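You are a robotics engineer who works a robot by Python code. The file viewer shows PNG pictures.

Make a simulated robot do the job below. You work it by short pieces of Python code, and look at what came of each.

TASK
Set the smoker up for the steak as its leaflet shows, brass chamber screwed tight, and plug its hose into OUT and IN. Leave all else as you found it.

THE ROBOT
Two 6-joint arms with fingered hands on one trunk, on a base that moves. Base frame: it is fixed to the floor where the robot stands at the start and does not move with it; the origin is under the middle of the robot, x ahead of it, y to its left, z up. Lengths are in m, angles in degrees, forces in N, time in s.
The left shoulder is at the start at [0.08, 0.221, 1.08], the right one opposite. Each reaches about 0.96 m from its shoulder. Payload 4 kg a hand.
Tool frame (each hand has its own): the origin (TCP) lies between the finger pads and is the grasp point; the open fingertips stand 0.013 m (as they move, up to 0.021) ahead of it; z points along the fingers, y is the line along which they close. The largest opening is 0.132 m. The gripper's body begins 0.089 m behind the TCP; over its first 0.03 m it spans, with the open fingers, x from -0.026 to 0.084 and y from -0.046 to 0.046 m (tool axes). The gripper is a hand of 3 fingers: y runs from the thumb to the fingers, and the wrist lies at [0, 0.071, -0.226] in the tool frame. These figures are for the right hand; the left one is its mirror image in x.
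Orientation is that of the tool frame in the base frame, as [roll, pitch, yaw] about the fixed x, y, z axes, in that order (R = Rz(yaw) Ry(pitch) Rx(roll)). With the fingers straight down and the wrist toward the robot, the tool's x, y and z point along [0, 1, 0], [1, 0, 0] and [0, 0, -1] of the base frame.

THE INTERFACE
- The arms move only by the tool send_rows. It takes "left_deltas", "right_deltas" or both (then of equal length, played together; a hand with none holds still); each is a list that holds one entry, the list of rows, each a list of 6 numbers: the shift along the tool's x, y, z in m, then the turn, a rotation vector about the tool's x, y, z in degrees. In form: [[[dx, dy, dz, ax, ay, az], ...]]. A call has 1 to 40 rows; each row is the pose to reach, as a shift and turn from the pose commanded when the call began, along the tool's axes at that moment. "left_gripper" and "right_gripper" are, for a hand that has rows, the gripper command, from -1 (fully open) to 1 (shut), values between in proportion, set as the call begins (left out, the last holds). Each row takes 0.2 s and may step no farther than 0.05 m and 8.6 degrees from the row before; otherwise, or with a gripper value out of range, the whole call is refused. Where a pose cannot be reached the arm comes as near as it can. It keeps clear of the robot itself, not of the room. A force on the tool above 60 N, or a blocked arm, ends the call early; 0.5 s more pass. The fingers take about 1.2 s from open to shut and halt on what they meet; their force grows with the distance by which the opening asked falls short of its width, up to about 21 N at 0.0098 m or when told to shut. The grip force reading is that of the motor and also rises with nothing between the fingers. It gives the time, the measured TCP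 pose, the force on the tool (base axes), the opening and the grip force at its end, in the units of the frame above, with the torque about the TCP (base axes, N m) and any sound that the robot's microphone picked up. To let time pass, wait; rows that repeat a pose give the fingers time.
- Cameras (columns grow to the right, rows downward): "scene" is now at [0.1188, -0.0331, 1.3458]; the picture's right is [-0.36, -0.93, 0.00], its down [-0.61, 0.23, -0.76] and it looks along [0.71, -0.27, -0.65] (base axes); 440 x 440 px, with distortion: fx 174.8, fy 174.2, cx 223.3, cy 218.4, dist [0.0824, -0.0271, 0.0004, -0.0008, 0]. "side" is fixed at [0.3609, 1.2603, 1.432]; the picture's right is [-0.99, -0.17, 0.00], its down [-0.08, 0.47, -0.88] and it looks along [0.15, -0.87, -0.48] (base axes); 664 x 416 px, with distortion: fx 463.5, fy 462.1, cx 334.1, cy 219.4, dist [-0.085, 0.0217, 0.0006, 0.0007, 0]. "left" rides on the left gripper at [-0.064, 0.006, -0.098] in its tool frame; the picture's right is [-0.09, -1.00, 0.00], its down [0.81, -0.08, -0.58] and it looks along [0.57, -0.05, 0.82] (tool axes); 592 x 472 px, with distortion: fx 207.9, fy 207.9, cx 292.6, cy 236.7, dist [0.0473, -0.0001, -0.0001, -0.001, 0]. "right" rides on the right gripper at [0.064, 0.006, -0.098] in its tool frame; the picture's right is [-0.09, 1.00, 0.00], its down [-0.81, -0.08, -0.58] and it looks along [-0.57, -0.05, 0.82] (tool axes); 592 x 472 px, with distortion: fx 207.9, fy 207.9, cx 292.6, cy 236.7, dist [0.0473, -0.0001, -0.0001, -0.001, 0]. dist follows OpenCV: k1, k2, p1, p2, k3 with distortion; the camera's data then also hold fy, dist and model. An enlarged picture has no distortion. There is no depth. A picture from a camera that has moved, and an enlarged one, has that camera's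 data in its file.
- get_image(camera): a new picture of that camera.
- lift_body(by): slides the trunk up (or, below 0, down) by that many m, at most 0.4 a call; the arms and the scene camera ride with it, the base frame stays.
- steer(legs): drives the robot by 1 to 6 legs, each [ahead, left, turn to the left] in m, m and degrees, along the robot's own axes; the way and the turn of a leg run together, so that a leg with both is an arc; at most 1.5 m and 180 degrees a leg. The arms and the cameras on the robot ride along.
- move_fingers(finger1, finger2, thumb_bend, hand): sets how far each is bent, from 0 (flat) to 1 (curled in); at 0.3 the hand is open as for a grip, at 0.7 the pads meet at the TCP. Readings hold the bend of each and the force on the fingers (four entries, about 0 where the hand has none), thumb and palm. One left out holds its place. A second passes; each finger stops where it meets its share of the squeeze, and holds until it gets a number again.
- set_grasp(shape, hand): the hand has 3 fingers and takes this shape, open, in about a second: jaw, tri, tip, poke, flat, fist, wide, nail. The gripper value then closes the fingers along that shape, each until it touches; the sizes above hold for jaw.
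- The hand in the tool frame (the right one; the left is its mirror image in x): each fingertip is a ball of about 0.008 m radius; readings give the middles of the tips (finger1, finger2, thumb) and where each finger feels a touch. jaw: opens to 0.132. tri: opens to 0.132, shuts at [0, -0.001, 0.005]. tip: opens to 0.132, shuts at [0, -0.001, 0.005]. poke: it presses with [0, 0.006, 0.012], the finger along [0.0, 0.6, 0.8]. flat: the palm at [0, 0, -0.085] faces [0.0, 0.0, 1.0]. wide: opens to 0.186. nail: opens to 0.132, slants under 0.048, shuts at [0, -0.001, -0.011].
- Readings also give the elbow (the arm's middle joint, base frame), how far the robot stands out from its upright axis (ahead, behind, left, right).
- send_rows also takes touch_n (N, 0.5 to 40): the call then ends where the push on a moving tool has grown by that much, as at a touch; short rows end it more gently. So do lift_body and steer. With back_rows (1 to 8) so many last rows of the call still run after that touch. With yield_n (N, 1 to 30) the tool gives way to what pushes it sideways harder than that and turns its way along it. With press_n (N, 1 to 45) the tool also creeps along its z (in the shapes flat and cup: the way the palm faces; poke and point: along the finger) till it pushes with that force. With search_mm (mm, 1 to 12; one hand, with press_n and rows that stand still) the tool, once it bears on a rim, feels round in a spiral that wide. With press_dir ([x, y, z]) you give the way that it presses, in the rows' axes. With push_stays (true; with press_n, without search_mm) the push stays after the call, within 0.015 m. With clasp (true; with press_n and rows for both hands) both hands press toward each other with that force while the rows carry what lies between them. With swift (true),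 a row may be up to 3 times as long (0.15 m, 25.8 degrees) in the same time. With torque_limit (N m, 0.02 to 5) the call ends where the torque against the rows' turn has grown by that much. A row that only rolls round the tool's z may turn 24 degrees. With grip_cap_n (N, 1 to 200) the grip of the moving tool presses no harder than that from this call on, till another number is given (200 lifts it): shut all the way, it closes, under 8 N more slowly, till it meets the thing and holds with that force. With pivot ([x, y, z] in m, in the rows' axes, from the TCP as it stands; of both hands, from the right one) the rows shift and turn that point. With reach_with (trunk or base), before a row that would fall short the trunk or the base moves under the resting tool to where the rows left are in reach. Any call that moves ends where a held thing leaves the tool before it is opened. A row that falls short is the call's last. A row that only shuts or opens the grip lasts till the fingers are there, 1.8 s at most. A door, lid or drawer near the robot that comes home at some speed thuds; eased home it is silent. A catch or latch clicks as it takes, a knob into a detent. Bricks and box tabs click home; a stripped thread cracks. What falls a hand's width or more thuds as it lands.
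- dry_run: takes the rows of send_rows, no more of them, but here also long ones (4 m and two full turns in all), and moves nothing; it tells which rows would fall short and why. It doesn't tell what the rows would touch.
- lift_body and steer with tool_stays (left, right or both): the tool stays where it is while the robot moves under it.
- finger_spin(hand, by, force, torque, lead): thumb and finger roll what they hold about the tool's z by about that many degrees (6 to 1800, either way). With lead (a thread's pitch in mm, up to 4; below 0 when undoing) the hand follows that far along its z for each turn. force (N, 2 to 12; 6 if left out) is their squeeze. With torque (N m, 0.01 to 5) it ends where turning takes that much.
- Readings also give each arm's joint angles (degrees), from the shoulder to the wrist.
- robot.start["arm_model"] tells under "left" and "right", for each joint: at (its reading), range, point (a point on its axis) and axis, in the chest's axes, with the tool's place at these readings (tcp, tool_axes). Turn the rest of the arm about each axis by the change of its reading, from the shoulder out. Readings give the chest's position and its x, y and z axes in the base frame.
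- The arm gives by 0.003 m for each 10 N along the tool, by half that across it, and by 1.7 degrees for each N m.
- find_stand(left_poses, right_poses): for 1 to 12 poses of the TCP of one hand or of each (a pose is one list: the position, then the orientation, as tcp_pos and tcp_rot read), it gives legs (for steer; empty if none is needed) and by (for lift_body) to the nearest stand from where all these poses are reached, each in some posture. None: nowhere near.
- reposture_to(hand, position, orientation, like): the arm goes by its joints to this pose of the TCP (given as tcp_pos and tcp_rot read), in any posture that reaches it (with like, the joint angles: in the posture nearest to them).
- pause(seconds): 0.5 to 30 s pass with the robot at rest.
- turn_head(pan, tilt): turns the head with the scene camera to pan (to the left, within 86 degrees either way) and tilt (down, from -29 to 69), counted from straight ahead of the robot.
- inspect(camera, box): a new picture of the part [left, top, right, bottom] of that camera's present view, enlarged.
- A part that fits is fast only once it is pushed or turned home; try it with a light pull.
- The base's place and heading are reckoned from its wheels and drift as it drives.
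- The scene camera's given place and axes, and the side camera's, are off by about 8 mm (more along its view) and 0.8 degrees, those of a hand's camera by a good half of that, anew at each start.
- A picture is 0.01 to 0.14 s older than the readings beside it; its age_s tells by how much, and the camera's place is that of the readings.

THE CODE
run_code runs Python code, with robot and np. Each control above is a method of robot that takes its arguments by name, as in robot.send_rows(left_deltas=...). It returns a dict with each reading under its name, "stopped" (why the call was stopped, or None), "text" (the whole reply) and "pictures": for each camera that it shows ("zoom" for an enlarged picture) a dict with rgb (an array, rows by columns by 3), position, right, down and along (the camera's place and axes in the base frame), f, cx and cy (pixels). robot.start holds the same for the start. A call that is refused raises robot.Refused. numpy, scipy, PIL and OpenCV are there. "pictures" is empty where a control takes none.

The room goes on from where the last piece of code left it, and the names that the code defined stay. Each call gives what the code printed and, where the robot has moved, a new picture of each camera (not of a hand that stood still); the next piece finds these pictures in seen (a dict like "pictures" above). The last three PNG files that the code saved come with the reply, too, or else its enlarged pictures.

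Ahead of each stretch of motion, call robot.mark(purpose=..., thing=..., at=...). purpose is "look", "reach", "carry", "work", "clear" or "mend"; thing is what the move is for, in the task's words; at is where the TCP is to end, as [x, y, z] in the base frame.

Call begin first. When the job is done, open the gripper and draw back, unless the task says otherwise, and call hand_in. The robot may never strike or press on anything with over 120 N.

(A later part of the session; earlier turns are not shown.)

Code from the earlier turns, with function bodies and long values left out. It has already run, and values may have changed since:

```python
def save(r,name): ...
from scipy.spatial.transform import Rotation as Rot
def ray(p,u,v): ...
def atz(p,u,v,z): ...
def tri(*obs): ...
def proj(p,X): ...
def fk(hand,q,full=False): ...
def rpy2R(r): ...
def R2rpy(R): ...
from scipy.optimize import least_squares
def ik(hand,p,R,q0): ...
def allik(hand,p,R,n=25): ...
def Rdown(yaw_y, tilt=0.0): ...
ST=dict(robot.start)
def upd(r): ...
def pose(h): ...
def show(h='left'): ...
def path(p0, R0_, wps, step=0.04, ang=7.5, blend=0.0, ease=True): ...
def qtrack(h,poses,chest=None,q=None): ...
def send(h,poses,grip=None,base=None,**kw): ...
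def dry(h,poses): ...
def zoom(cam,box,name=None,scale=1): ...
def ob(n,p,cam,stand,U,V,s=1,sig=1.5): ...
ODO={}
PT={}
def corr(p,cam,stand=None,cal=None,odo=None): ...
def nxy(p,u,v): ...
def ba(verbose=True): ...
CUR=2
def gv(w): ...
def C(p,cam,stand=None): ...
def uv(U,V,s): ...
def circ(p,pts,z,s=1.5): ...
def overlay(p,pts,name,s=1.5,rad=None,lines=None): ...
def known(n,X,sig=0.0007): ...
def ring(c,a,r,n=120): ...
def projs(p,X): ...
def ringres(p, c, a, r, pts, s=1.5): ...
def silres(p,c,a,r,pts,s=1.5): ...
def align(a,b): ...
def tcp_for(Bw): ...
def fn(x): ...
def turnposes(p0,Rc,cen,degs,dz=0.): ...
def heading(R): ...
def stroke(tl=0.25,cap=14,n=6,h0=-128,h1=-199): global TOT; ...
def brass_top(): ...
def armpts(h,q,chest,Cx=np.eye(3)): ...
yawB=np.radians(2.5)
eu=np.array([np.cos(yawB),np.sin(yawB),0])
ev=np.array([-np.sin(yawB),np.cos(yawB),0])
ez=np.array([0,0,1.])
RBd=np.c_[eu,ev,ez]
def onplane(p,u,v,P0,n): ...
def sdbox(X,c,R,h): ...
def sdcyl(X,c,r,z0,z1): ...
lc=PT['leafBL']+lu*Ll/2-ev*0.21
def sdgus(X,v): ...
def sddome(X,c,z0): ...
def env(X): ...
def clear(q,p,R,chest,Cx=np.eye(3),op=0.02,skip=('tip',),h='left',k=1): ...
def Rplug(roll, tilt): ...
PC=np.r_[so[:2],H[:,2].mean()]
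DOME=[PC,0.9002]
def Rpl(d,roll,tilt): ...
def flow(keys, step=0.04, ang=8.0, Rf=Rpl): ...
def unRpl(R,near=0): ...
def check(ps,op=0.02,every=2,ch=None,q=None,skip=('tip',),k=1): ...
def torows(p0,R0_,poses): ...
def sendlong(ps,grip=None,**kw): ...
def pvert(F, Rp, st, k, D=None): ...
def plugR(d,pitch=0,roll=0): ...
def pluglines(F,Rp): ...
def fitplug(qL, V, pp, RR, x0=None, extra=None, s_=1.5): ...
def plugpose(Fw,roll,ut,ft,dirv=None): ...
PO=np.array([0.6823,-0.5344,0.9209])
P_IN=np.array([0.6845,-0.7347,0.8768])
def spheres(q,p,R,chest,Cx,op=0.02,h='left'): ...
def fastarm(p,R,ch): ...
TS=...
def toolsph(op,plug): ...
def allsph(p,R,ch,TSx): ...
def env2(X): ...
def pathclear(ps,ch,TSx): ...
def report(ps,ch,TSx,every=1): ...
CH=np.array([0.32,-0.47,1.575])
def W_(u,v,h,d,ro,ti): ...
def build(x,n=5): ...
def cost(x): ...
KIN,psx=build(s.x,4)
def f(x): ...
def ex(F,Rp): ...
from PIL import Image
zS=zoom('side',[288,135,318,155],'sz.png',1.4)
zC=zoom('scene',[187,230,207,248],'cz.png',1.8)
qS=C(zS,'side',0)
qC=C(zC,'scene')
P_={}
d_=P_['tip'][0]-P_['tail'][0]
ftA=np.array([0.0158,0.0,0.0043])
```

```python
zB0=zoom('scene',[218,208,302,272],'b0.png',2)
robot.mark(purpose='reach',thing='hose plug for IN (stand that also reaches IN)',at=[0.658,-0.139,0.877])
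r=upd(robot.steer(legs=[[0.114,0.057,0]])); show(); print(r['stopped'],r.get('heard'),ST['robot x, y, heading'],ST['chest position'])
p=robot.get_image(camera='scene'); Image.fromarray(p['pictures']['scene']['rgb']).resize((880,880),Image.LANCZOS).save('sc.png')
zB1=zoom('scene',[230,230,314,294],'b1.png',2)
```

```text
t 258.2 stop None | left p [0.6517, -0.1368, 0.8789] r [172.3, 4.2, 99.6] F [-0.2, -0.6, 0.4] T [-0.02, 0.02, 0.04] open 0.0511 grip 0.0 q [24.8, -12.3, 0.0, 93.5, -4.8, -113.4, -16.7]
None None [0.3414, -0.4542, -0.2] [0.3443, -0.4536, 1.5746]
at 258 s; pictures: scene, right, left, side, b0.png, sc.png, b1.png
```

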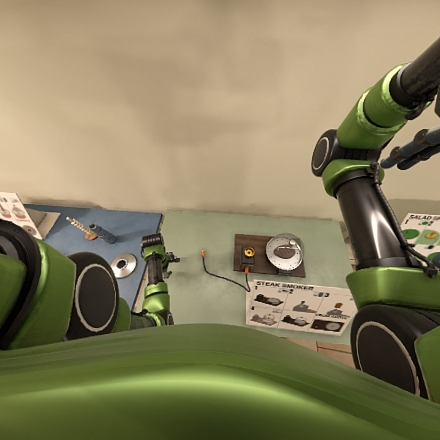

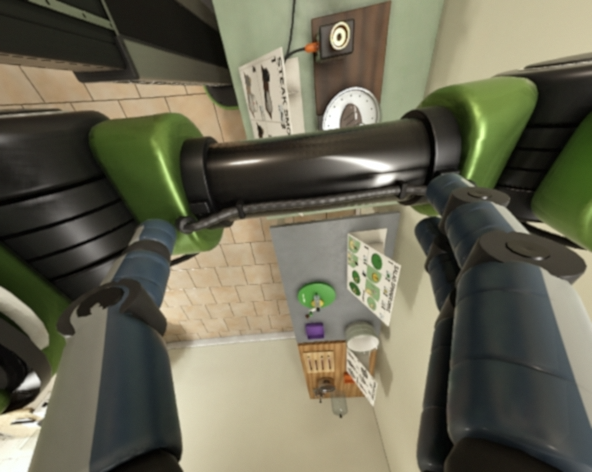

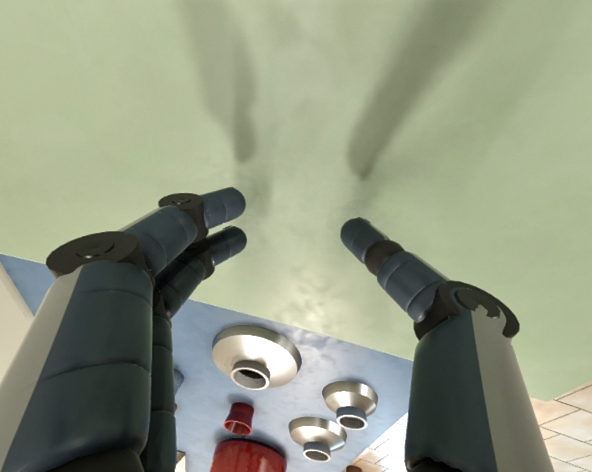

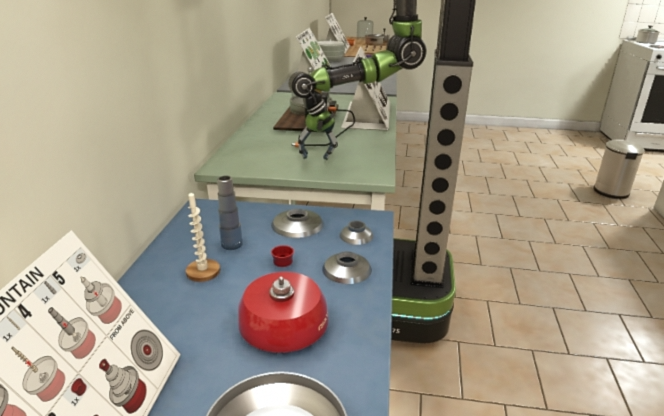

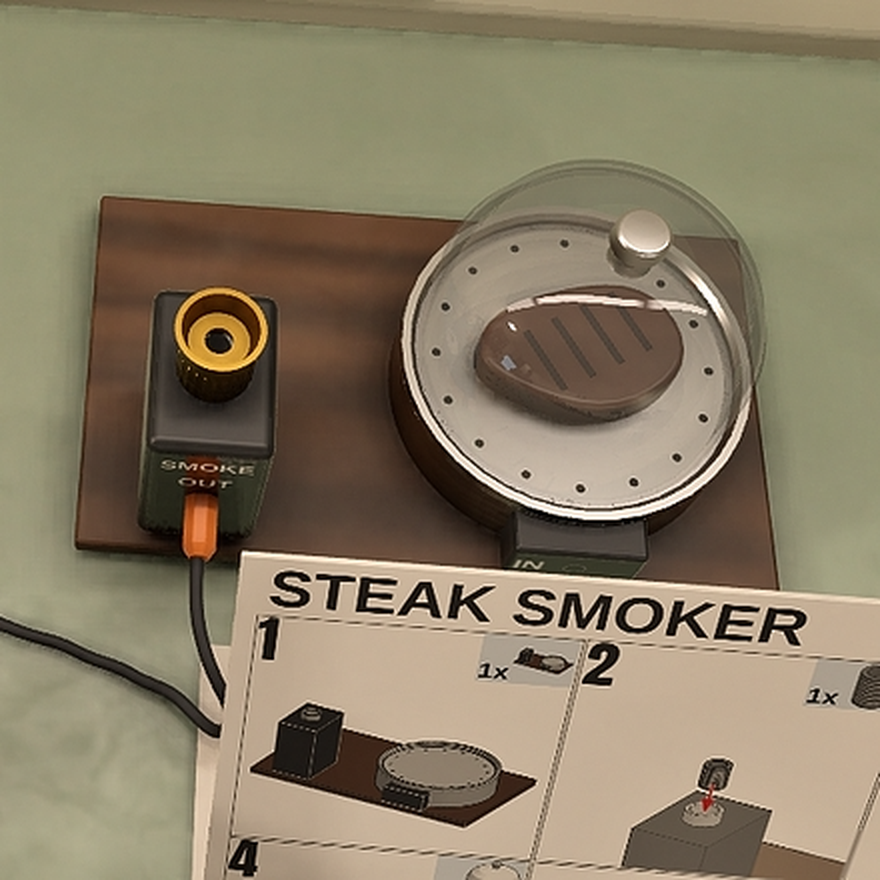

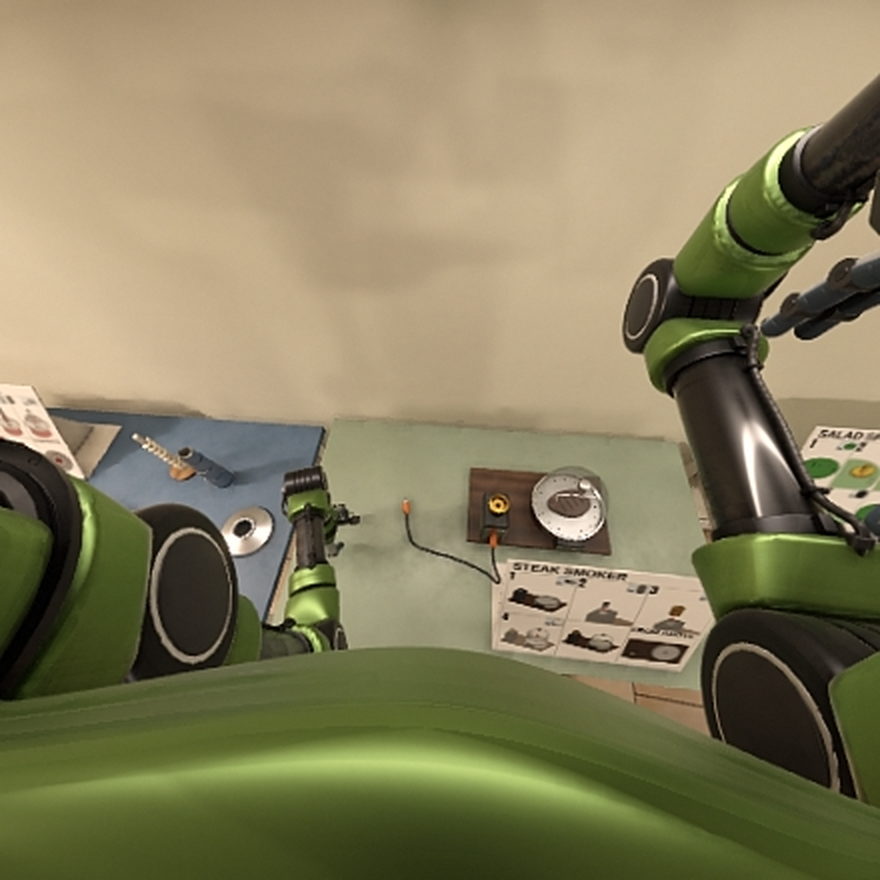

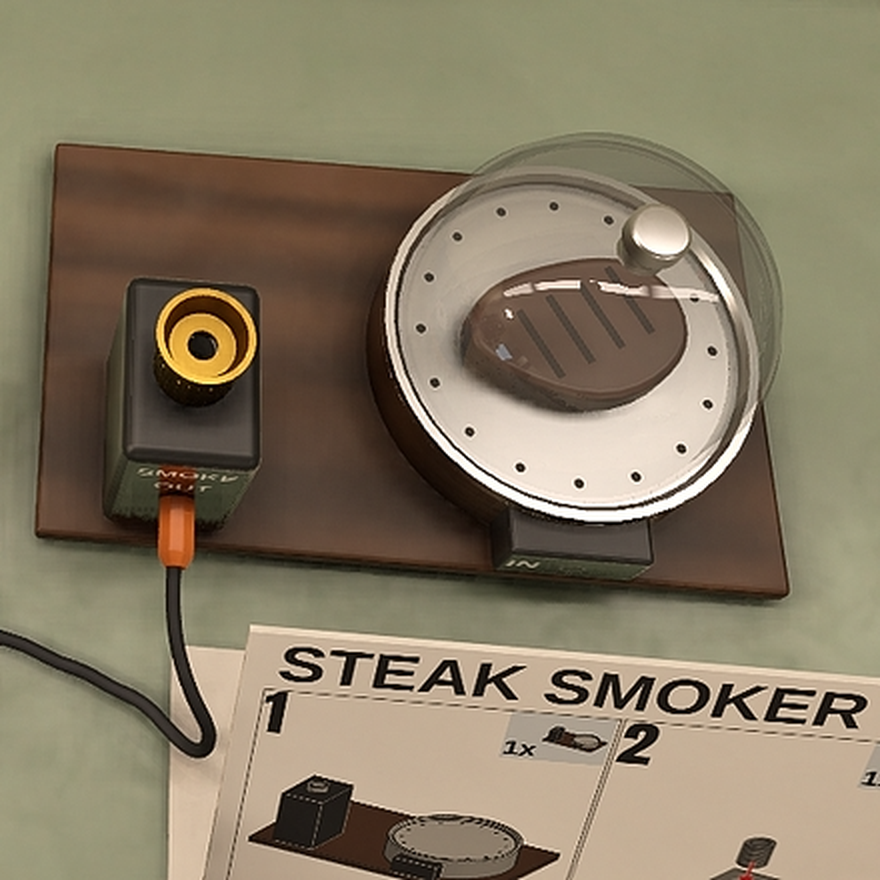

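```python
q0=C(zB0,'scene'); q1=C(zB1,'scene')
print({k:np.round(v,4) for k,v in PT.items()}); print(ODO,CUR); print(DOME,lc)
def cen(z,U,V,s=2,w=3):
    g=np.asarray(z['rgb']).astype(float).mean(2); u,v=uv(U,V,s); u0,v0=int(round(u)),int(round(v))
    P=g[v0-w:v0+w+1,u0-w:u0+w+1]; W=np.maximum(0,np.median(P)-P-8); yy,xx=np.mgrid[-w:w+1,-w:w+1]
    return u0+(W*xx).sum()/W.sum(), v0+(W*yy).sum()/W.sum()
d0=[(565,243),(514,249),(473,271),(444,308),(436,352),(479,443),(526,474),(580,488),(634,482),(676,457),(703,418),(709,371),(693,324)]
d1=[(554,206),(501,212),(457,237),(429,277),(421,329),(469,431),(520,468),(579,483),(636,477),(681,449),(708,404),(712,351),(695,298)]
obs=[(cen(zB0,*a),cen(zB1,*b),'tray') for a,b in zip(d0,d1)]
obs+=[(uv(102,197,2),uv(57,144,2),0.856),(uv(76,546,2),uv(37,534,2),0.856),(uv(641,233,2),uv(658,231,2),1.044),(uv(243,550,2),uv(250,625,2),1.106),(uv(221,328,2),uv(206,336,2),1.028)]
c0=np.array([0.7,-0.65,0])
def fo(x):
    Rz=Rot.from_rotvec([0,0,x[2]]).as_matrix(); r=[]
    for a,b,z in obs:
        z=x[3] if z=='tray' else z
        r.append((Rz@(atz(q0,*a,z)-c0)+c0+[x[0],x[1],0]-atz(q1,*b,z))[:2])
    return np.concatenate(r)
s=least_squares(fo,[0,0,0,0.89]); print(s.x[:2].round(4),np.degrees(s.x[2]).round(2),s.x[3].round(4)); print((s.fun.reshape(-1,2)*1000).round(1))
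OD=s.x.copy()
```

```text
{'boardBL': array([ 0.8915, -0.4617,  0.8548]), 'boardFL': array([ 0.6739, -0.4712,  0.8552]), 'brass': array([ 0.9444, -0.348 ,  0.8842]), 'filter': array([ 0.6299, -0.0496,  0.8667]), 'knob': array([ 0.8442, -0.1385,  0.9848]), 'leafBL': array([ 0.4393, -0.5535,  0.8447]), 'leafBR': array([ 0.4563, -0.9681,  0.8508]), 'leafTL': array([ 0.5891, -0.5457,  1.1058]), 'neck': array([ 0.7273, -0.5322,  0.9943]), 'standBL': array([ 0.6294, -0.5443,  0.8441]), 'tableBL': array([1.0208, 0.0041, 0.84  ]), 'tableFL': array([ 0.3847, -0.0246,  0.84  ]), 'tipA': array([ 0.4943, -0.1373,  0.8493]), 'boardBR': array([ 0.908 , -0.839 ,  0.8576]), 'h0': array([ 0.8186, -0.6612,  0.9002]), 'h1': array([ 0.7908, -0.6564,  0.9001]), 'h2': array([ 0.7631, -0.663 ,  0.9002]), 'h3': array([ 0.7398, -0.68  ,  0.9002]), 'h4': array([ 0.7248, -0.7047,  0.9002]), 'h6': array([ 0.7273, -0.7613,  0.9002]), 'hm1': array([ 0.8433, -0.6765,  0.9002]), 'out': array([ 0.6816, -0.5342,  0.9221]), 'tipB': array([ 0.5256, -0.4368,  0.8494]), 't1': array([ 0.619 , -0.0804,  0.9088]), 't2': array([ 0.6433, -0.0807,  0.908 ]), 't3': array([ 0.6307, -0.0143,  0.9102]), 'filter2': array([ 0.5424, -0.0885,  0.8667]), 'ftop': array([ 0.7232, -0.5321,  1.0456]), 'v1': array([ 0.5302, -0.1139,  0.8638]), 'v2': array([ 0.5539, -0.114 ,  0.8642]), 'v3': array([ 0.5409, -0.0613,  0.8645]), 'blkL': array([ 0.6843, -0.7008,  0.8954]), 'blkR': array([ 0.6868, -0.7679,  0.896 ]), 'boardFR': array([ 0.6897, -0.8479,  0.8583]), 'h11': array([ 0.8487, -0.78  ,  0.9002]), 'h12': array([ 0.8635, -0.7551,  0.9002]), 'h13': array([ 0.8681, -0.7265,  0.9001]), 'h14': array([ 0.8612, -0.6987,  0.9001]), 'h5': array([ 0.7205, -0.733 ,  0.9002]), 'h7': array([ 0.7442, -0.7846,  0.9001]), 'h8': array([ 0.7688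, -0.7996,  0.9001]), 'standBR': array([ 0.6481, -0.9625,  0.8456]), 'wedgeBL': array([ 0.6232, -0.6287,  0.8445])}
{0: array([-0.00198183,  0.00461514, -0.00413787]), 1: array([ 0.00053509,  0.0008631 , -0.0021179 ])} 2
[array([ 0.79407091, -0.73032128,  0.90015908]), 0.9002] [ 0.52346463 -0.75987208  0.97535444]
[-0.0009 -0.0012] -0.12 0.9011
[[-0.2 -0.1]
 [-0.1 -0. ]
 [-0.1  0. ]
 [-0.  -0.1]
 [-0.1  0.1]
 [-0.1  0. ]
 [-0.  -0. ]
 [-0.1 -0. ]
 [-0.   0.1]
 [-0.2  0.1]
 [-0.1 -0.1]
 [-0.1  0.1]
 [ 1.1  0.1]
 [ 0.3 -0. ]
 [-0.8 -0. ]
 [-0.7  0.3]
 [ 0.7 -0.3]
 [ 0.6 -0.2]]
at 258 s; pictures: none, as the robot has not moved
```

```python
Rz_=Rot.from_rotvec([0,0,OD[2]]).as_matrix()
def sh(X): return Rz_@(np.array(X)-c0)+c0+[OD[0],OD[1],0]
P_IN=sh(P_IN); PO=sh(PO); PC=sh(PC) if len(PC)==3 else sh(np.r_[PC,0])[:2]; lc=sh(lc); DOME[0]=sh(DOME[0])
for k in PT: PT[k]=sh(PT[k])
eu=Rz_@eu; ev=Rz_@ev; RBd=Rz_@RBd; yawB=yawB+OD[2]
ODO[0]=ODO[0]+np.array([OD[0]+0.0005,OD[1]+0.0015,OD[2]])
print(P_IN,np.degrees(yawB))
FA=sh(P_['face'][0]); dA=14.7
uA=np.array([np.cos(np.radians(dA)),np.sin(np.radians(dA)),0])
g=FA-0.0158*uA; g[2]=0.882
pp,RR=pose('left'); a0=unRpl(RR,100)
ps=flow([[*pp,*a0],[0.695,-0.215,0.905,58,7,2],[g[0],g[1],0.892,dA+4,4,1],[*g,dA,3.5,1]],step=0.03,ang=8); print(len(ps)); check(ps,op=0.05,every=3,k=1)
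robot.mark(purpose='reach',thing='hose plug for IN',at=[float(g[0]),float(g[1]),0.854])
r=send('left',ps,grip=gv(0.034))
zL=zoom('left',[250,150,340,250],'lz.png',1.5)
zS=zoom('side',[285,128,320,158],'sz.png',1.4)
```

```text
[ 0.68341439 -0.7358955   0.8768    ] 2.3841101006895236
12
0 [ 0.655 -0.144  0.883] [  22  -12   94   -6 -114  -18] 0.0 [(0.031, 'table', 'finger')]
2 [ 0.671 -0.173  0.897] [  13  -12   96  -11 -115  -25] 0.006 [(0.045, 'table', 'finger')]
3 [ 0.679 -0.187  0.901] [   9  -12   97  -13 -115  -29] 0.008 [(0.049, 'table', 'finger')]
4 [ 0.687 -0.202  0.904] [   4  -11   97  -15 -115  -33] 0.004 [(0.052, 'table', 'finger')]
6 [ 0.706 -0.234  0.905] [  -4   -8   94  -19 -113  -40] 0.0 [(0.053, 'table', 'finger')]
9 [ 0.739 -0.286  0.897] [ -16   -3   87  -26 -109  -51] 0.0 [(0.047, 'table', 'finger')]
11 [ 0.742 -0.291  0.882] [ -18   -2   84  -30 -102  -58] 0.0 [(0.033, 'table', 'finger')]
worst (0.031, 'table', 'finger')
t 261.0 stop None | left p [0.7468, -0.2911, 0.8805] r [176.7, 1.1, 14.8] F [0.1, 0.2, 0.9] T [-0.01, 0.01, 0.0] open 0.0341 grip 0.0 q [-18.0, -2.2, 0.0, 83.6, -30.2, -102.4, -58.2]
at 261 s; pictures: scene, right, left, side, lz.png, sz.png
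```

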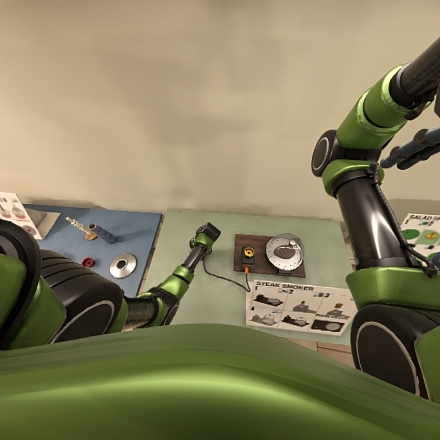

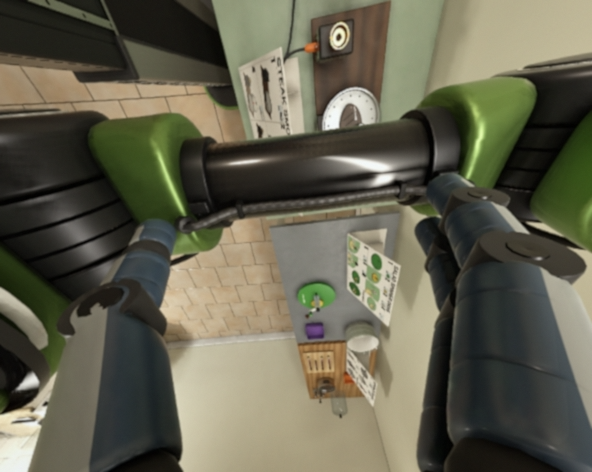

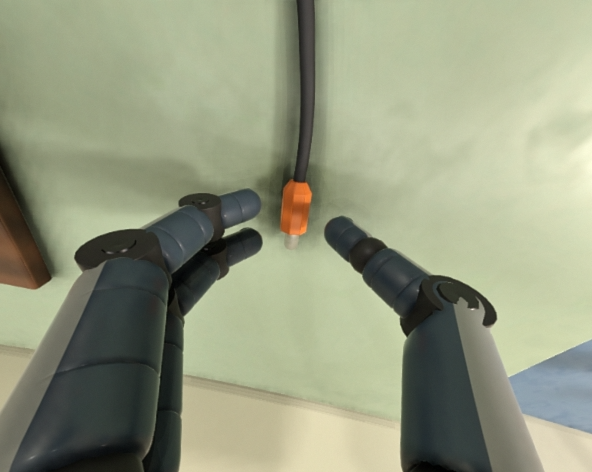

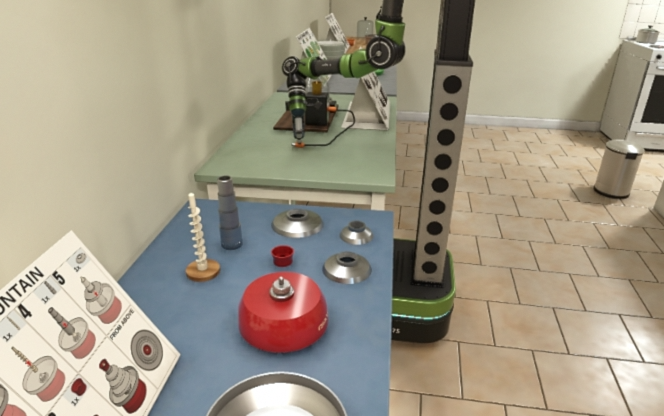

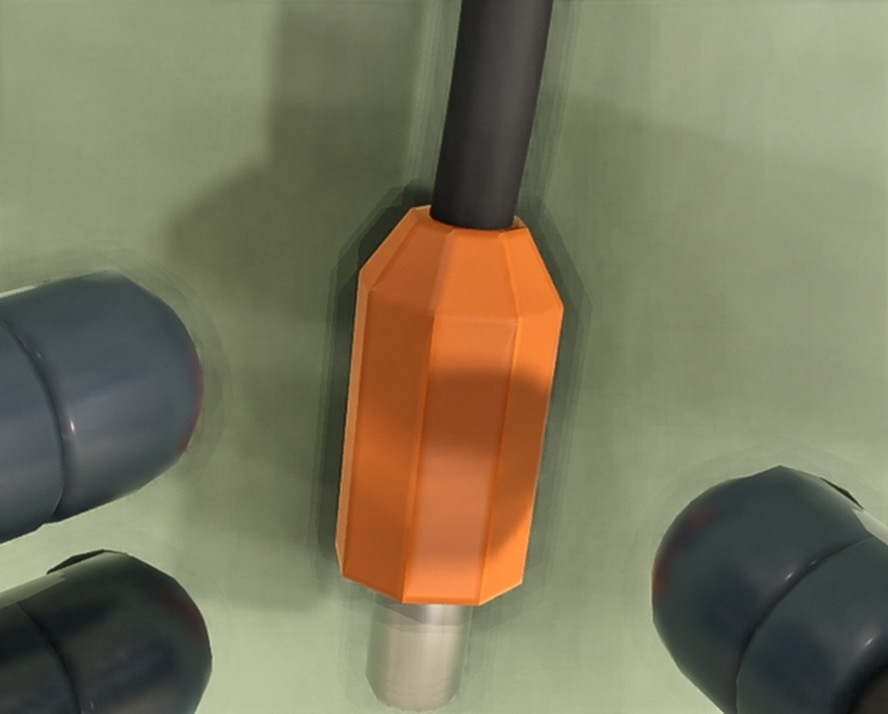

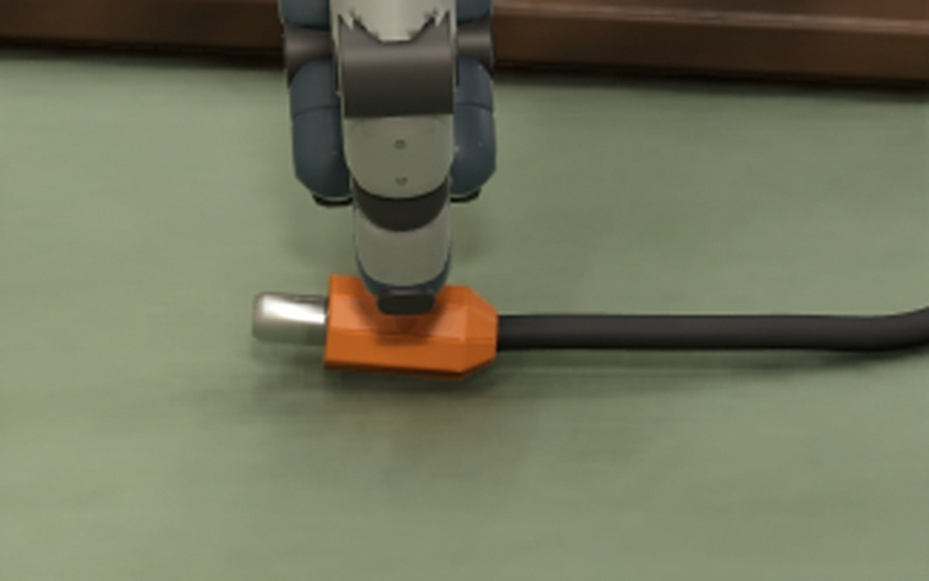

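```python
pp,RR=pose('left'); qL=C(zL,'left'); qS=C(zS,'side',0)
V={('f',-3):(336,546),('f',-2):(343,576),('f',-1):(404,602),('f',1):(477,605),('f',2):(522,582),('r',-3):(358,275),('r',-2):(369,291),('r',-1):(435,314),('r',1):(518,318),('r',2):(564,310),('t',-1):(452,232),('t',1):(503,234),('t',2):(527,228)}
xA,FA,RpA=fitplug(qL,V,pp,RR,x0=[0.015,0,0.03,0,0,0]); print(FA.round(4),RpA[:,0].round(3))
def ex(F,Rp):
    return np.concatenate([(projs(qS,[F+Rp[:,0]*a])[0]-uv(*w,1.4))*0.7 for a,w in ((0,(327,322)),(-0.033,(497,333)),(0.014,(252,316)))])
xA,FA,RpA=fitplug(qL,V,pp,RR,x0=xA,extra=ex); print(FA.round(4),RpA[:,0].round(3),ex(FA,RpA).round(1))
print('dir',np.degrees(np.arctan2(RpA[1,0],RpA[0,0])),'pitch',np.degrees(np.arcsin(RpA[2,0])))
print(ST['left_fingertips'])
tp=[pp+RR@np.array(t_) for t_ in ST['left_fingertips']]; print((projs(qS,tp)+.5)*1.4-.5); print((projs(qL,tp)+.5)*1.5-.5)
```

```text
plug in tool [ 0.0151 -0.002   0.0292] [-8.2 -7.7 -0.8] res 3.7
[ 0.7608 -0.2871  0.8509] [0.962 0.247 0.116]
plug in tool [ 0.014  -0.0019  0.0277] [-8.1 -6.  -0.7] res 4.5
[ 0.7598 -0.2873  0.8525] [0.965 0.249 0.086] [-3.4  0.3 -1.4  0.1 -3.   1.1]
dir 14.462877691800148 pitch 4.946477716178234
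[[-0.0118, 0.0246, 0.005], [0.0119, 0.0236, 0.005], [0.0003, -0.0256, 0.0037]]
[[446.58053004 151.27812591]
 [322.28232717 158.28973462]
 [390.8768965  249.53659632]]
[[ 86.53393353 399.67824113]
 [109.85925789 667.51698436]
 [749.28543137 607.47897933]]
at 261 s; pictures: none, as the robot has not moved
```

```python
pp,RR=pose('left')
dA=14.5; uA=np.array([np.cos(np.radians(dA)),np.sin(np.radians(dA)),0])
g=FA-0.0158*uA; g[2]=0.8555; Rg=Rpl(dA,3.0,0.3)
ps=path(pp,RR,[(g,Rg)],step=0.007,ang=3)
r=send('left',ps,grip=gv(0.027)); print(g,ST['left_finger forces'],ST['left_fingertips'])
zL=zoom('left',[250,200,340,300],'lz.png',1.5)
zS=zoom('side',[288,135,313,155],'sz.png',1.4)
```

```text
t 262.4 stop None | left p [0.7416, -0.2916, 0.8557] r [177.2, 0.2, 14.4] F [0.3, 1.6, 4.6] T [0.08, 0.03, -0.01] open 0.0269 grip 0.1 q [-18.9, -2.0, 0.0, 79.1, -30.5, -98.6, -55.2]
[ 0.74447126 -0.29128967  0.8555    ] [0.0, 0.0, 0.0, 0.0, 3.8, 0.0] [[-0.0119, 0.0216, 0.0046], [0.0115, 0.0217, 0.0051], [0.0002, -0.0221, 0.0035]]
at 262 s; pictures: scene, left, side, lz.png, sz.png
```

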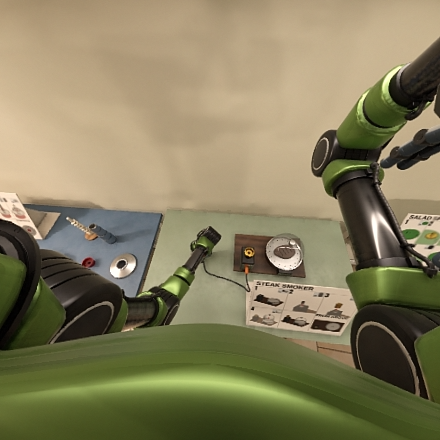

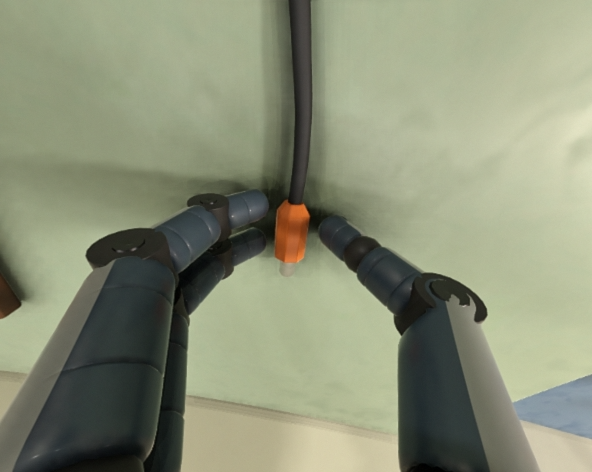

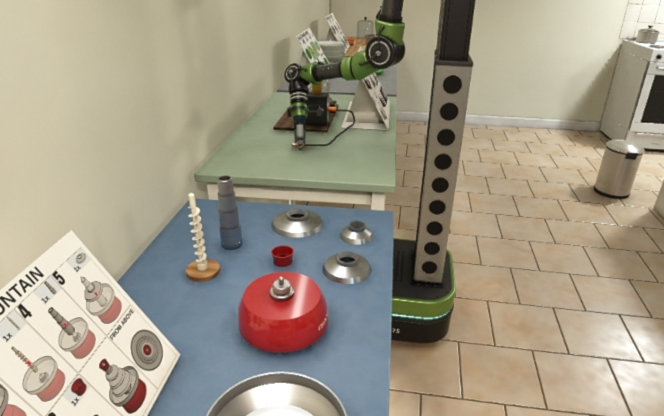

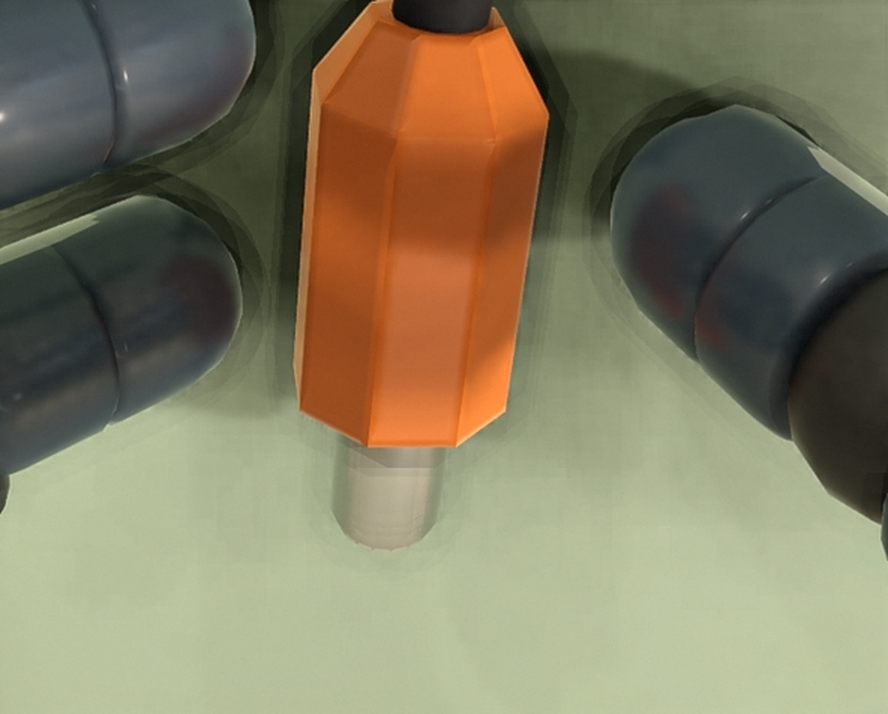

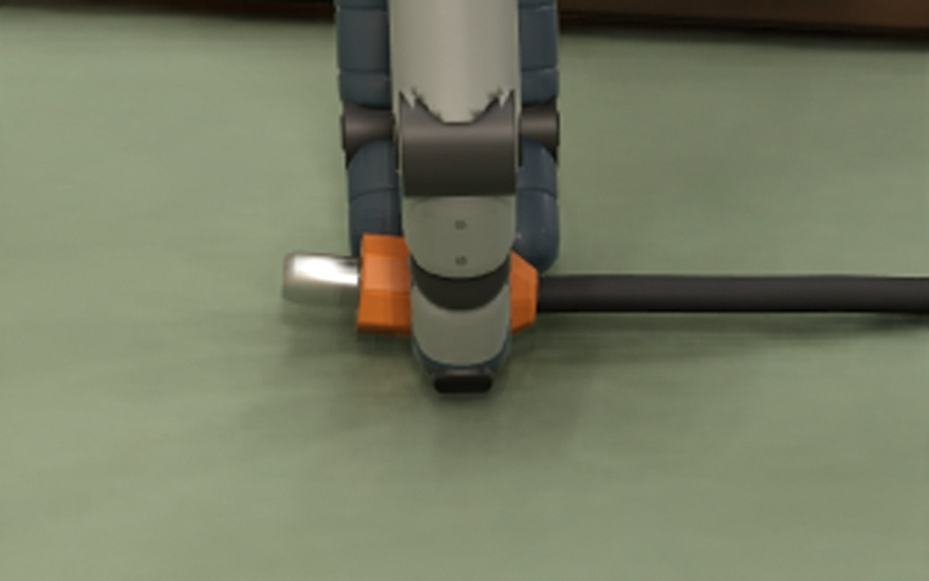

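```python
pp,RR=pose('left'); qL=C(zL,'left')
V={('f',-3):(294,370),('f',-2):(301,410),('f',-1):(369,446),('f',1):(456,447),('f',2):(505,411),('r',-3):(314,74),('r',-2):(324,101),('r',-1):(400,137),('r',1):(495,142),('r',2):(548,119),('t',-2):(378,18),('t',-1):(420,33),('t',1):(476,38),('t',2):(505,26)}
xA,FA,RpA=fitplug(qL,V,pp,RR,x0=[0.018,0,0.004,0,0,0]); print(FA.round(4),RpA[:,0].round(3))
print([ (pp+RR@np.array(t_)).round(4) for t_ in ST['left_fingertips']])
```

```text
plug in tool [ 0.0196 -0.0001  0.0056] [-8.5 -7.2 -0.3] res 5.5
[ 0.7606 -0.2868  0.85  ] [0.961 0.247 0.121]
[array([ 0.7355, -0.3157,  0.8522]), array([ 0.7582, -0.31  ,  0.8516]), array([ 0.7363, -0.2703,  0.8511])]
at 262 s; pictures: none, as the robot has not moved
```

```python
r=upd(robot.send_rows(left_deltas=[[[0.0015,0,-0.0012,0.4,0,0],[0.0035,0,-0.0006,0.8,0,0]]])); show()
print(ST['left_finger forces'],ST['left_fingertips'])
zL=zoom('left',[250,190,340,290],'lz.png',1.5)
zS=zoom('side',[288,135,313,155],'sz.png',1.4)
pp,RR=pose('left'); print('pred f',RR.T@(FA-pp))
```

```text
t 263.4 stop None | left p [0.7458, -0.2906, 0.8546] r [177.9, 0.3, 14.5] F [-0.7, 0.8, 0.3] T [0.01, 0.01, 0.02] open 0.0281 grip 0.0 q [-18.9, -1.2, 0.0, 78.2, -31.0, -98.7, -55.2]
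[0.0, 0.0, 0.0, 0.0, 0.0, 0.0] [[-0.0119, 0.0216, 0.0046], [0.0115, 0.0217, 0.0051], [-0.0002, -0.0221, 0.004]]
pred f [ 0.01533672 -0.00008497  0.00447117]
at 263 s; pictures: scene, left, side, lz.png, sz.png
```

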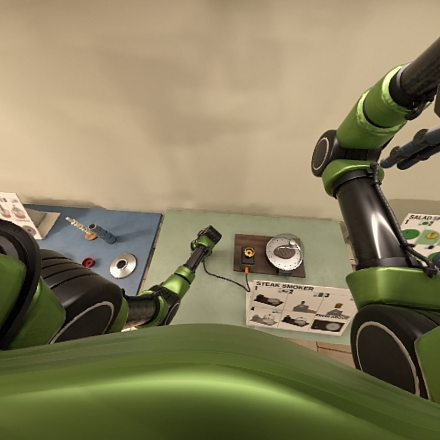

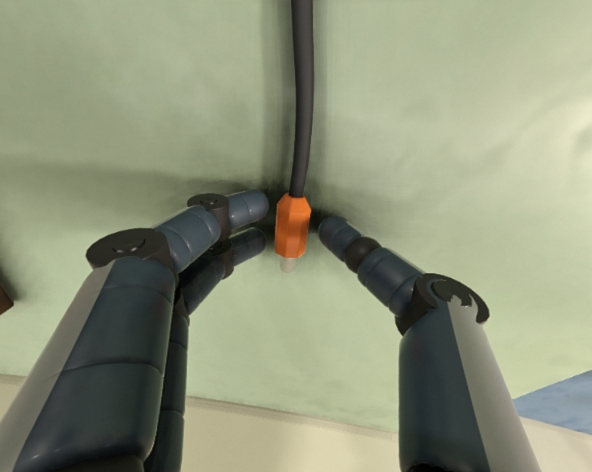

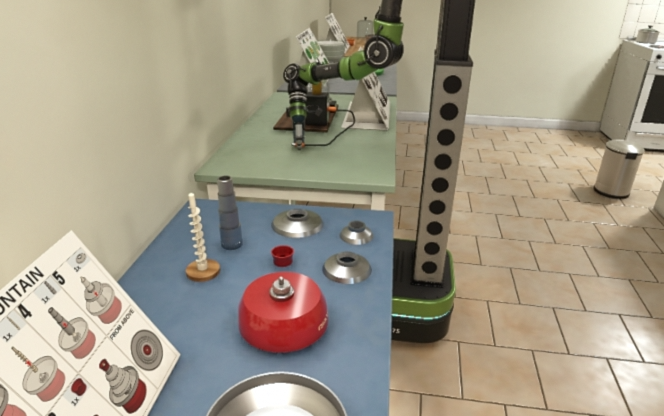

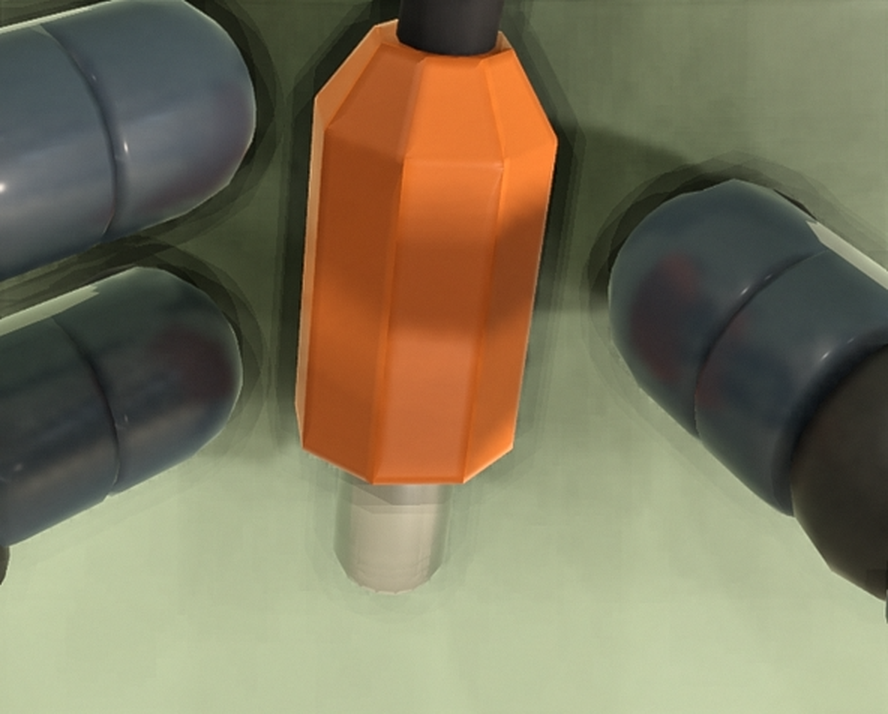

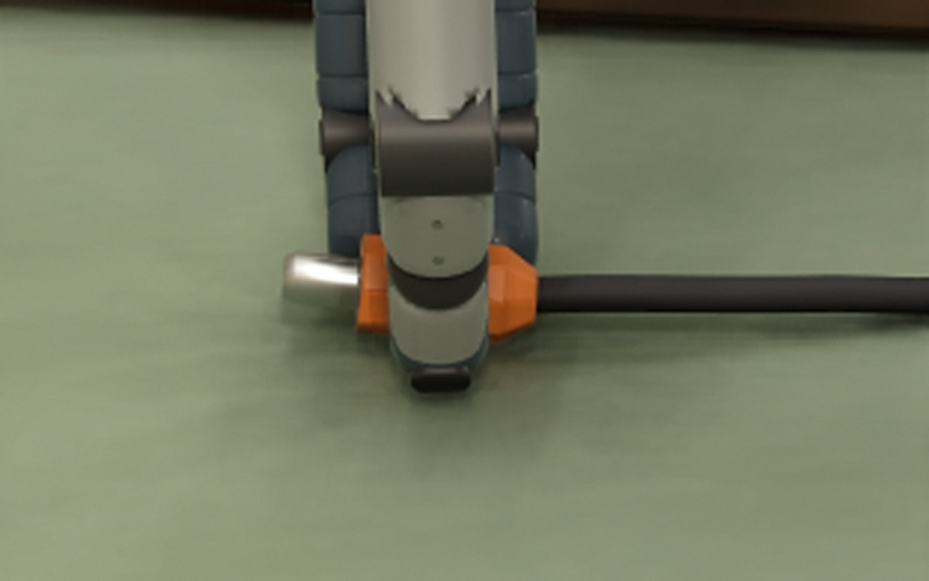

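```python
r=upd(robot.send_rows(left_deltas=[[[-0.0006,0,0,0,0,0]]*3],left_gripper=1.0,grip_cap_n=20,press_n=2)); show()
def tips():
    print(ST['left_finger forces'])
    for t_,c_ in zip(ST['left_fingertips'],ST['left_touch']): print(t_, None if c_ is None else (np.array(c_)-t_).round(4))
tips()
zL=zoom('left',[250,190,340,290],'lz.png',1.5)
zS=zoom('side',[288,135,313,155],'sz.png',1.4)
```

```text
t 266.2 stop None | left p [0.7448, -0.2904, 0.8534] r [177.8, 0.3, 14.4] F [0.1, -1.0, 2.1] T [0.04, 0.03, 0.0] open 0.0144 grip 20.5 q [-18.9, -1.1, 0.0, 77.8, -31.0, -98.5, -55.0]
[9.9, 9.7, 0.0, 0.0, 21.0, 0.0]
[-0.0122, 0.0135, 0.0047] [ 0.0009 -0.0046  0.0012]
[0.012, 0.0135, 0.0051] [-0.0005 -0.0047  0.0001]
[0.0, -0.0137, 0.003] [0.0002 0.0063 0.0003]
at 266 s; pictures: scene, left, side, lz.png, sz.png
```

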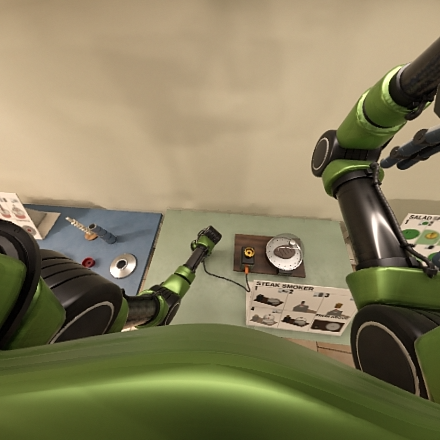

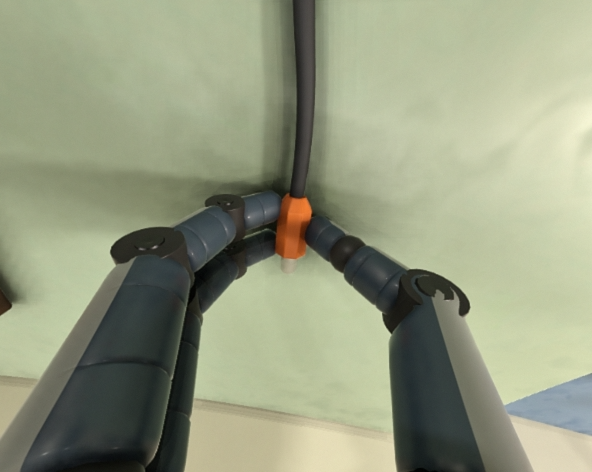

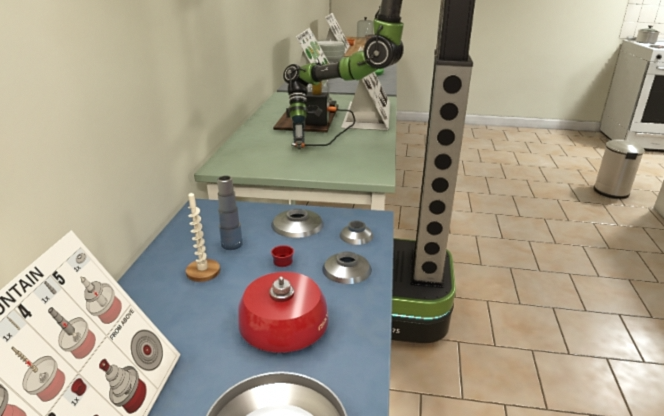

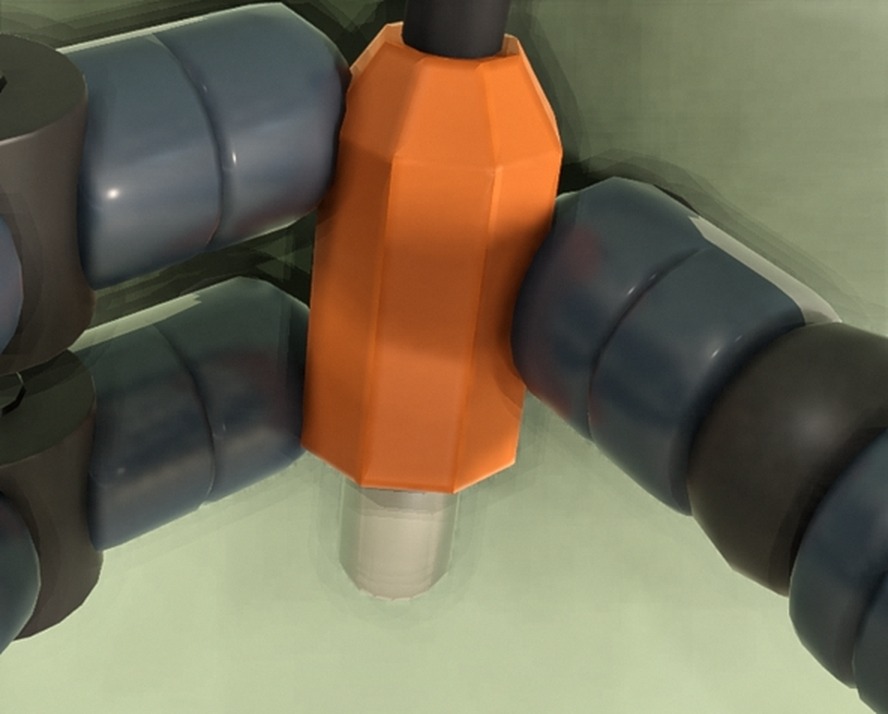

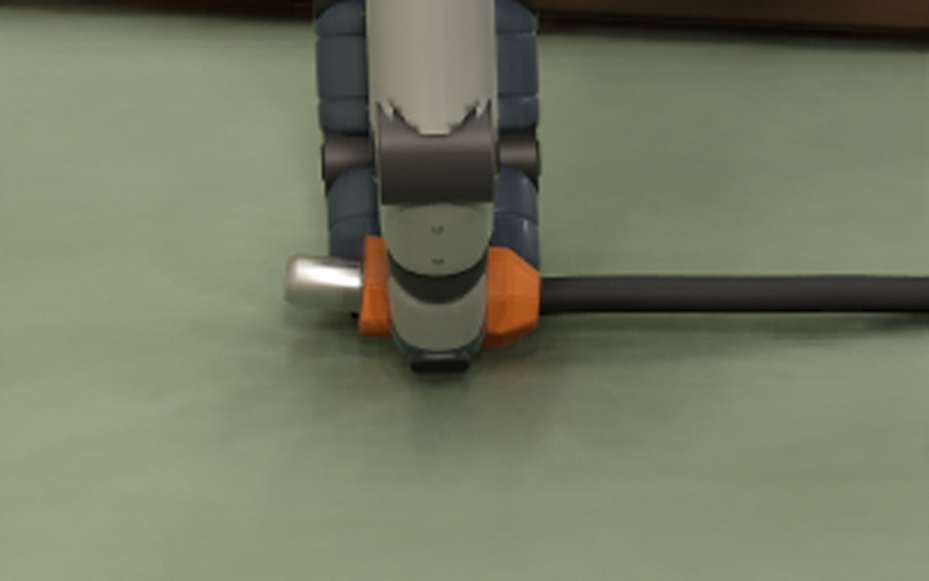

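```python
pp,RR=pose('left'); qL=C(zL,'left')
V={('f',-2):(302,447),('f',-1):(360,487),('f',1):(453,493),('f',2):(515,463),('r',-1):(392,158),('r',1):(496,169),('r',2):(562,154),('t',-2):(388,41),('t',-1):(419,62),('t',1):(477,68),('t',2):(517,54)}
xA,FA,RpA=fitplug(qL,V,pp,RR,x0=[0.015,0,0.004,0,0,0]); ftA=RR.T@(FA-pp); utA=RR.T@RpA[:,0]; print(ftA,utA)
zRef=zL; xRef=xA.copy()
TSx=toolsph(0.016,True); CH=np.array(ST['chest position']); print(CH)
a0=unRpl(RR,15)
pe,Re=plugpose(P_IN-eu*0.022+ez*0.002,23,utA,ftA); print((pe-P_IN)@RBd,unRpl(Re,0))
K3=[[pp[0],pp[1],pp[2]+0.028,*a0],[0.725,-0.315,0.935,12,14,1],[0.68,-0.375,0.99,8,30,3],W_(-0.028,0.27,0.142,4,38,5)]
K4=[W_(*k) for k in [(-0.028,0.27,0.142,4,38,5),(-0.022,0.185,0.16,-1,41,7),(-0.01,0.097,0.145,-6,38,13),(-0.026,0.06,0.085,-5,31,22),(-0.066,0.036,0.041,-2,27,27),(-0.055,0.012,0.014,1,25,14)]]
ps3=flow(K3,step=0.025,ang=6); ps4=flow(K4,step=0.02,ang=4)
report(ps3,CH,TSx,2); print(); report(ps4,CH,TSx,1)
```

```text
plug in tool [0.016  0.0012 0.004 ] [ 0.6 -8.1 -0.3] res 4.1
[0.015991   0.0011869  0.00401644] [ 0.98992064  0.00484426 -0.14154029]
[ 0.3465 -0.4538  1.5745]
[-0.03726708  0.00346058  0.00730973] [ 2.68559193 22.97997257  8.25478442]
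0 [0.077 0.439 0.015] [14.  4.  0.] j6 103 D 0.57 [('table', 'finger', 0.032), ('brass', 'wrist', 0.132), ('smoker', 'wrist', 0.149)]
2 [0.06  0.42  0.056] [12. 13.  1.] j6 105 D 0.518 [('table', 'finger', 0.07), ('smoker', 'finger', 0.141), ('brass', 'finger', 0.151)]
4 [0.037 0.395 0.088] [10. 22.  2.] j6 105 D 0.476 [('table', 'finger', 0.1), ('smoker', 'finger', 0.126), ('brass', 'finger', 0.134)]
6 [0.013 0.363 0.112] [ 8. 30.  3.] j6 106 D 0.448 [('smoker', 'finger', 0.104), ('brass', 'finger', 0.112), ('table', 'finger', 0.123)]
8 [-0.008  0.324  0.129] [ 6. 35.  4.] j6 106 D 0.434 [('smoker', 'finger', 0.072), ('brass', 'finger', 0.084), ('plugB', 'finger', 0.119)]
10 [-0.024  0.281  0.14 ] [ 4. 38.  5.] j6 107 D 0.432 [('smoker', 'finger', 0.046), ('brass', 'finger', 0.059), ('leaf', 'finger', 0.086)]
11 [-0.028  0.27   0.142] [ 4. 38.  5.] j6 107 D 0.434 [('smoker', 'finger', 0.043), ('brass', 'finger', 0.055), ('leaf', 'finger', 0.076)]

0 [-0.028  0.261  0.146] [ 3. 39.  5.] j6 107 D 0.435 [('smoker', 'plug', 0.041), ('brass', 'finger', 0.05), ('leaf', 'finger', 0.068)]
1 [-0.027  0.242  0.152] [ 2. 40.  5.] j6 108 D 0.44 [('brass', 'plug', 0.038), ('smoker', 'plug', 0.039), ('leaf', 'finger', 0.055)]
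2 [-0.025  0.223  0.156] [ 1. 40.  6.] j6 108 D 0.447 [('brass', 'plug', 0.027), ('smoker', 'finger', 0.04), ('leaf', 'finger', 0.046)]
3 [-0.024  0.204  0.159] [ 0. 41.  6.] j6 109 D 0.457 [('brass', 'plug', 0.023), ('smoker', 'finger', 0.041), ('leaf', 'finger', 0.042)]
4 [-0.022  0.184  0.16 ] [-1. 41.  7.] j6 109 D 0.47 [('brass', 'plug', 0.027), ('smoker', 'finger', 0.041), ('leaf', 'finger', 0.043)]
5 [-0.019  0.165  0.159] [-2. 41.  8.] j6 109 D 0.486 [('brass', 'finger', 0.03), ('smoker', 'finger', 0.038), ('leaf', 'cam', 0.038)]
6 [-0.016  0.145  0.157] [-4. 40.  9.] j6 110 D 0.504 [('brass', 'finger', 0.022), ('leaf', 'cam', 0.026), ('smoker', 'finger', 0.035)]
7 [-0.013  0.126  0.154] [-5. 40. 10.] j6 110 D 0.525 [('leaf', 'cam', 0.02), ('brass', 'finger', 0.021), ('smoker', 'finger', 0.033)]
8 [-0.01   0.107  0.149] [-6. 39. 12.] j6 110 D 0.547 [('brass', 'finger', 0.021), ('leaf', 'cam', 0.023), ('smoker', 'finger', 0.032)]
9 [-0.011  0.09   0.14 ] [-6. 37. 14.] j6 110 D 0.571 [('leaf', 'cam', 0.025), ('brass', 'finger', 0.026), ('smoker', 'finger', 0.032)]
10 [-0.014  0.079  0.124] [-6. 35. 17.] j6 109 D 0.596 [('leaf', 'cam', 0.025), ('smoker', 'finger', 0.031), ('brass', 'palm', 0.032)]
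11 [-0.019  0.071  0.107] [-5. 33. 19.] j6 108 D 0.62 [('brass', 'palm', 0.025), ('leaf', 'cam', 0.026), ('dome', 'plug', 0.034)]
12 [-0.024  0.063  0.09 ] [-5. 31. 21.] j6 106 D 0.642 [('brass', 'palm', 0.024), ('leaf', 'cam', 0.031), ('dome', 'plug', 0.035)]
13 [-0.033  0.054  0.075] [-5. 30. 23.] j6 104 D 0.661 [('brass', 'palm', 0.03), ('leaf', 'cam', 0.032), ('dome', 'finger', 0.034)]
14 [-0.047  0.048  0.062] [-4. 29. 25.] j6 102 D 0.673 [('leaf', 'cam', 0.028), ('block', 'plug', 0.035), ('dome', 'finger', 0.037)]
15 [-0.061  0.042  0.05 ] [-3. 28. 27.] j6 100 D 0.685 [('leaf', 'cam', 0.023), ('dome', 'clamp', 0.03), ('gus', 'finger', 0.037)]
16 [-0.066  0.031  0.035] [-1. 26. 26.] j6 96 D 0.7 [('dome', 'clamp', 0.022), ('leaf', 'cam', 0.024), ('gus', 'finger', 0.031)]
17 [-0.065  0.023  0.025] [-0. 26. 23.] j6 93 D 0.702 [('dome', 'clamp', 0.022), ('leaf', 'cam', 0.023), ('gus', 'cam', 0.03)]
18 [-0.062  0.018  0.019] [ 0. 25. 20.] j6 91 D 0.701 [('leaf', 'cam', 0.021), ('dome', 'clamp', 0.024), ('gus', 'cam', 0.029)]
19 [-0.058  0.014  0.016] [ 1. 25. 16.] j6 90 D 0.699 [('leaf', 'cam', 0.021), ('dome', 'clamp', 0.025), ('table', 'finger', 0.027)]
20 [-0.055  0.012  0.014] [ 1. 25. 14.] j6 90 D 0.698 [('leaf', 'cam', 0.021), ('block', 'plug', 0.026), ('table', 'finger', 0.026)]
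at 266 s; pictures: none, as the robot has not moved
```

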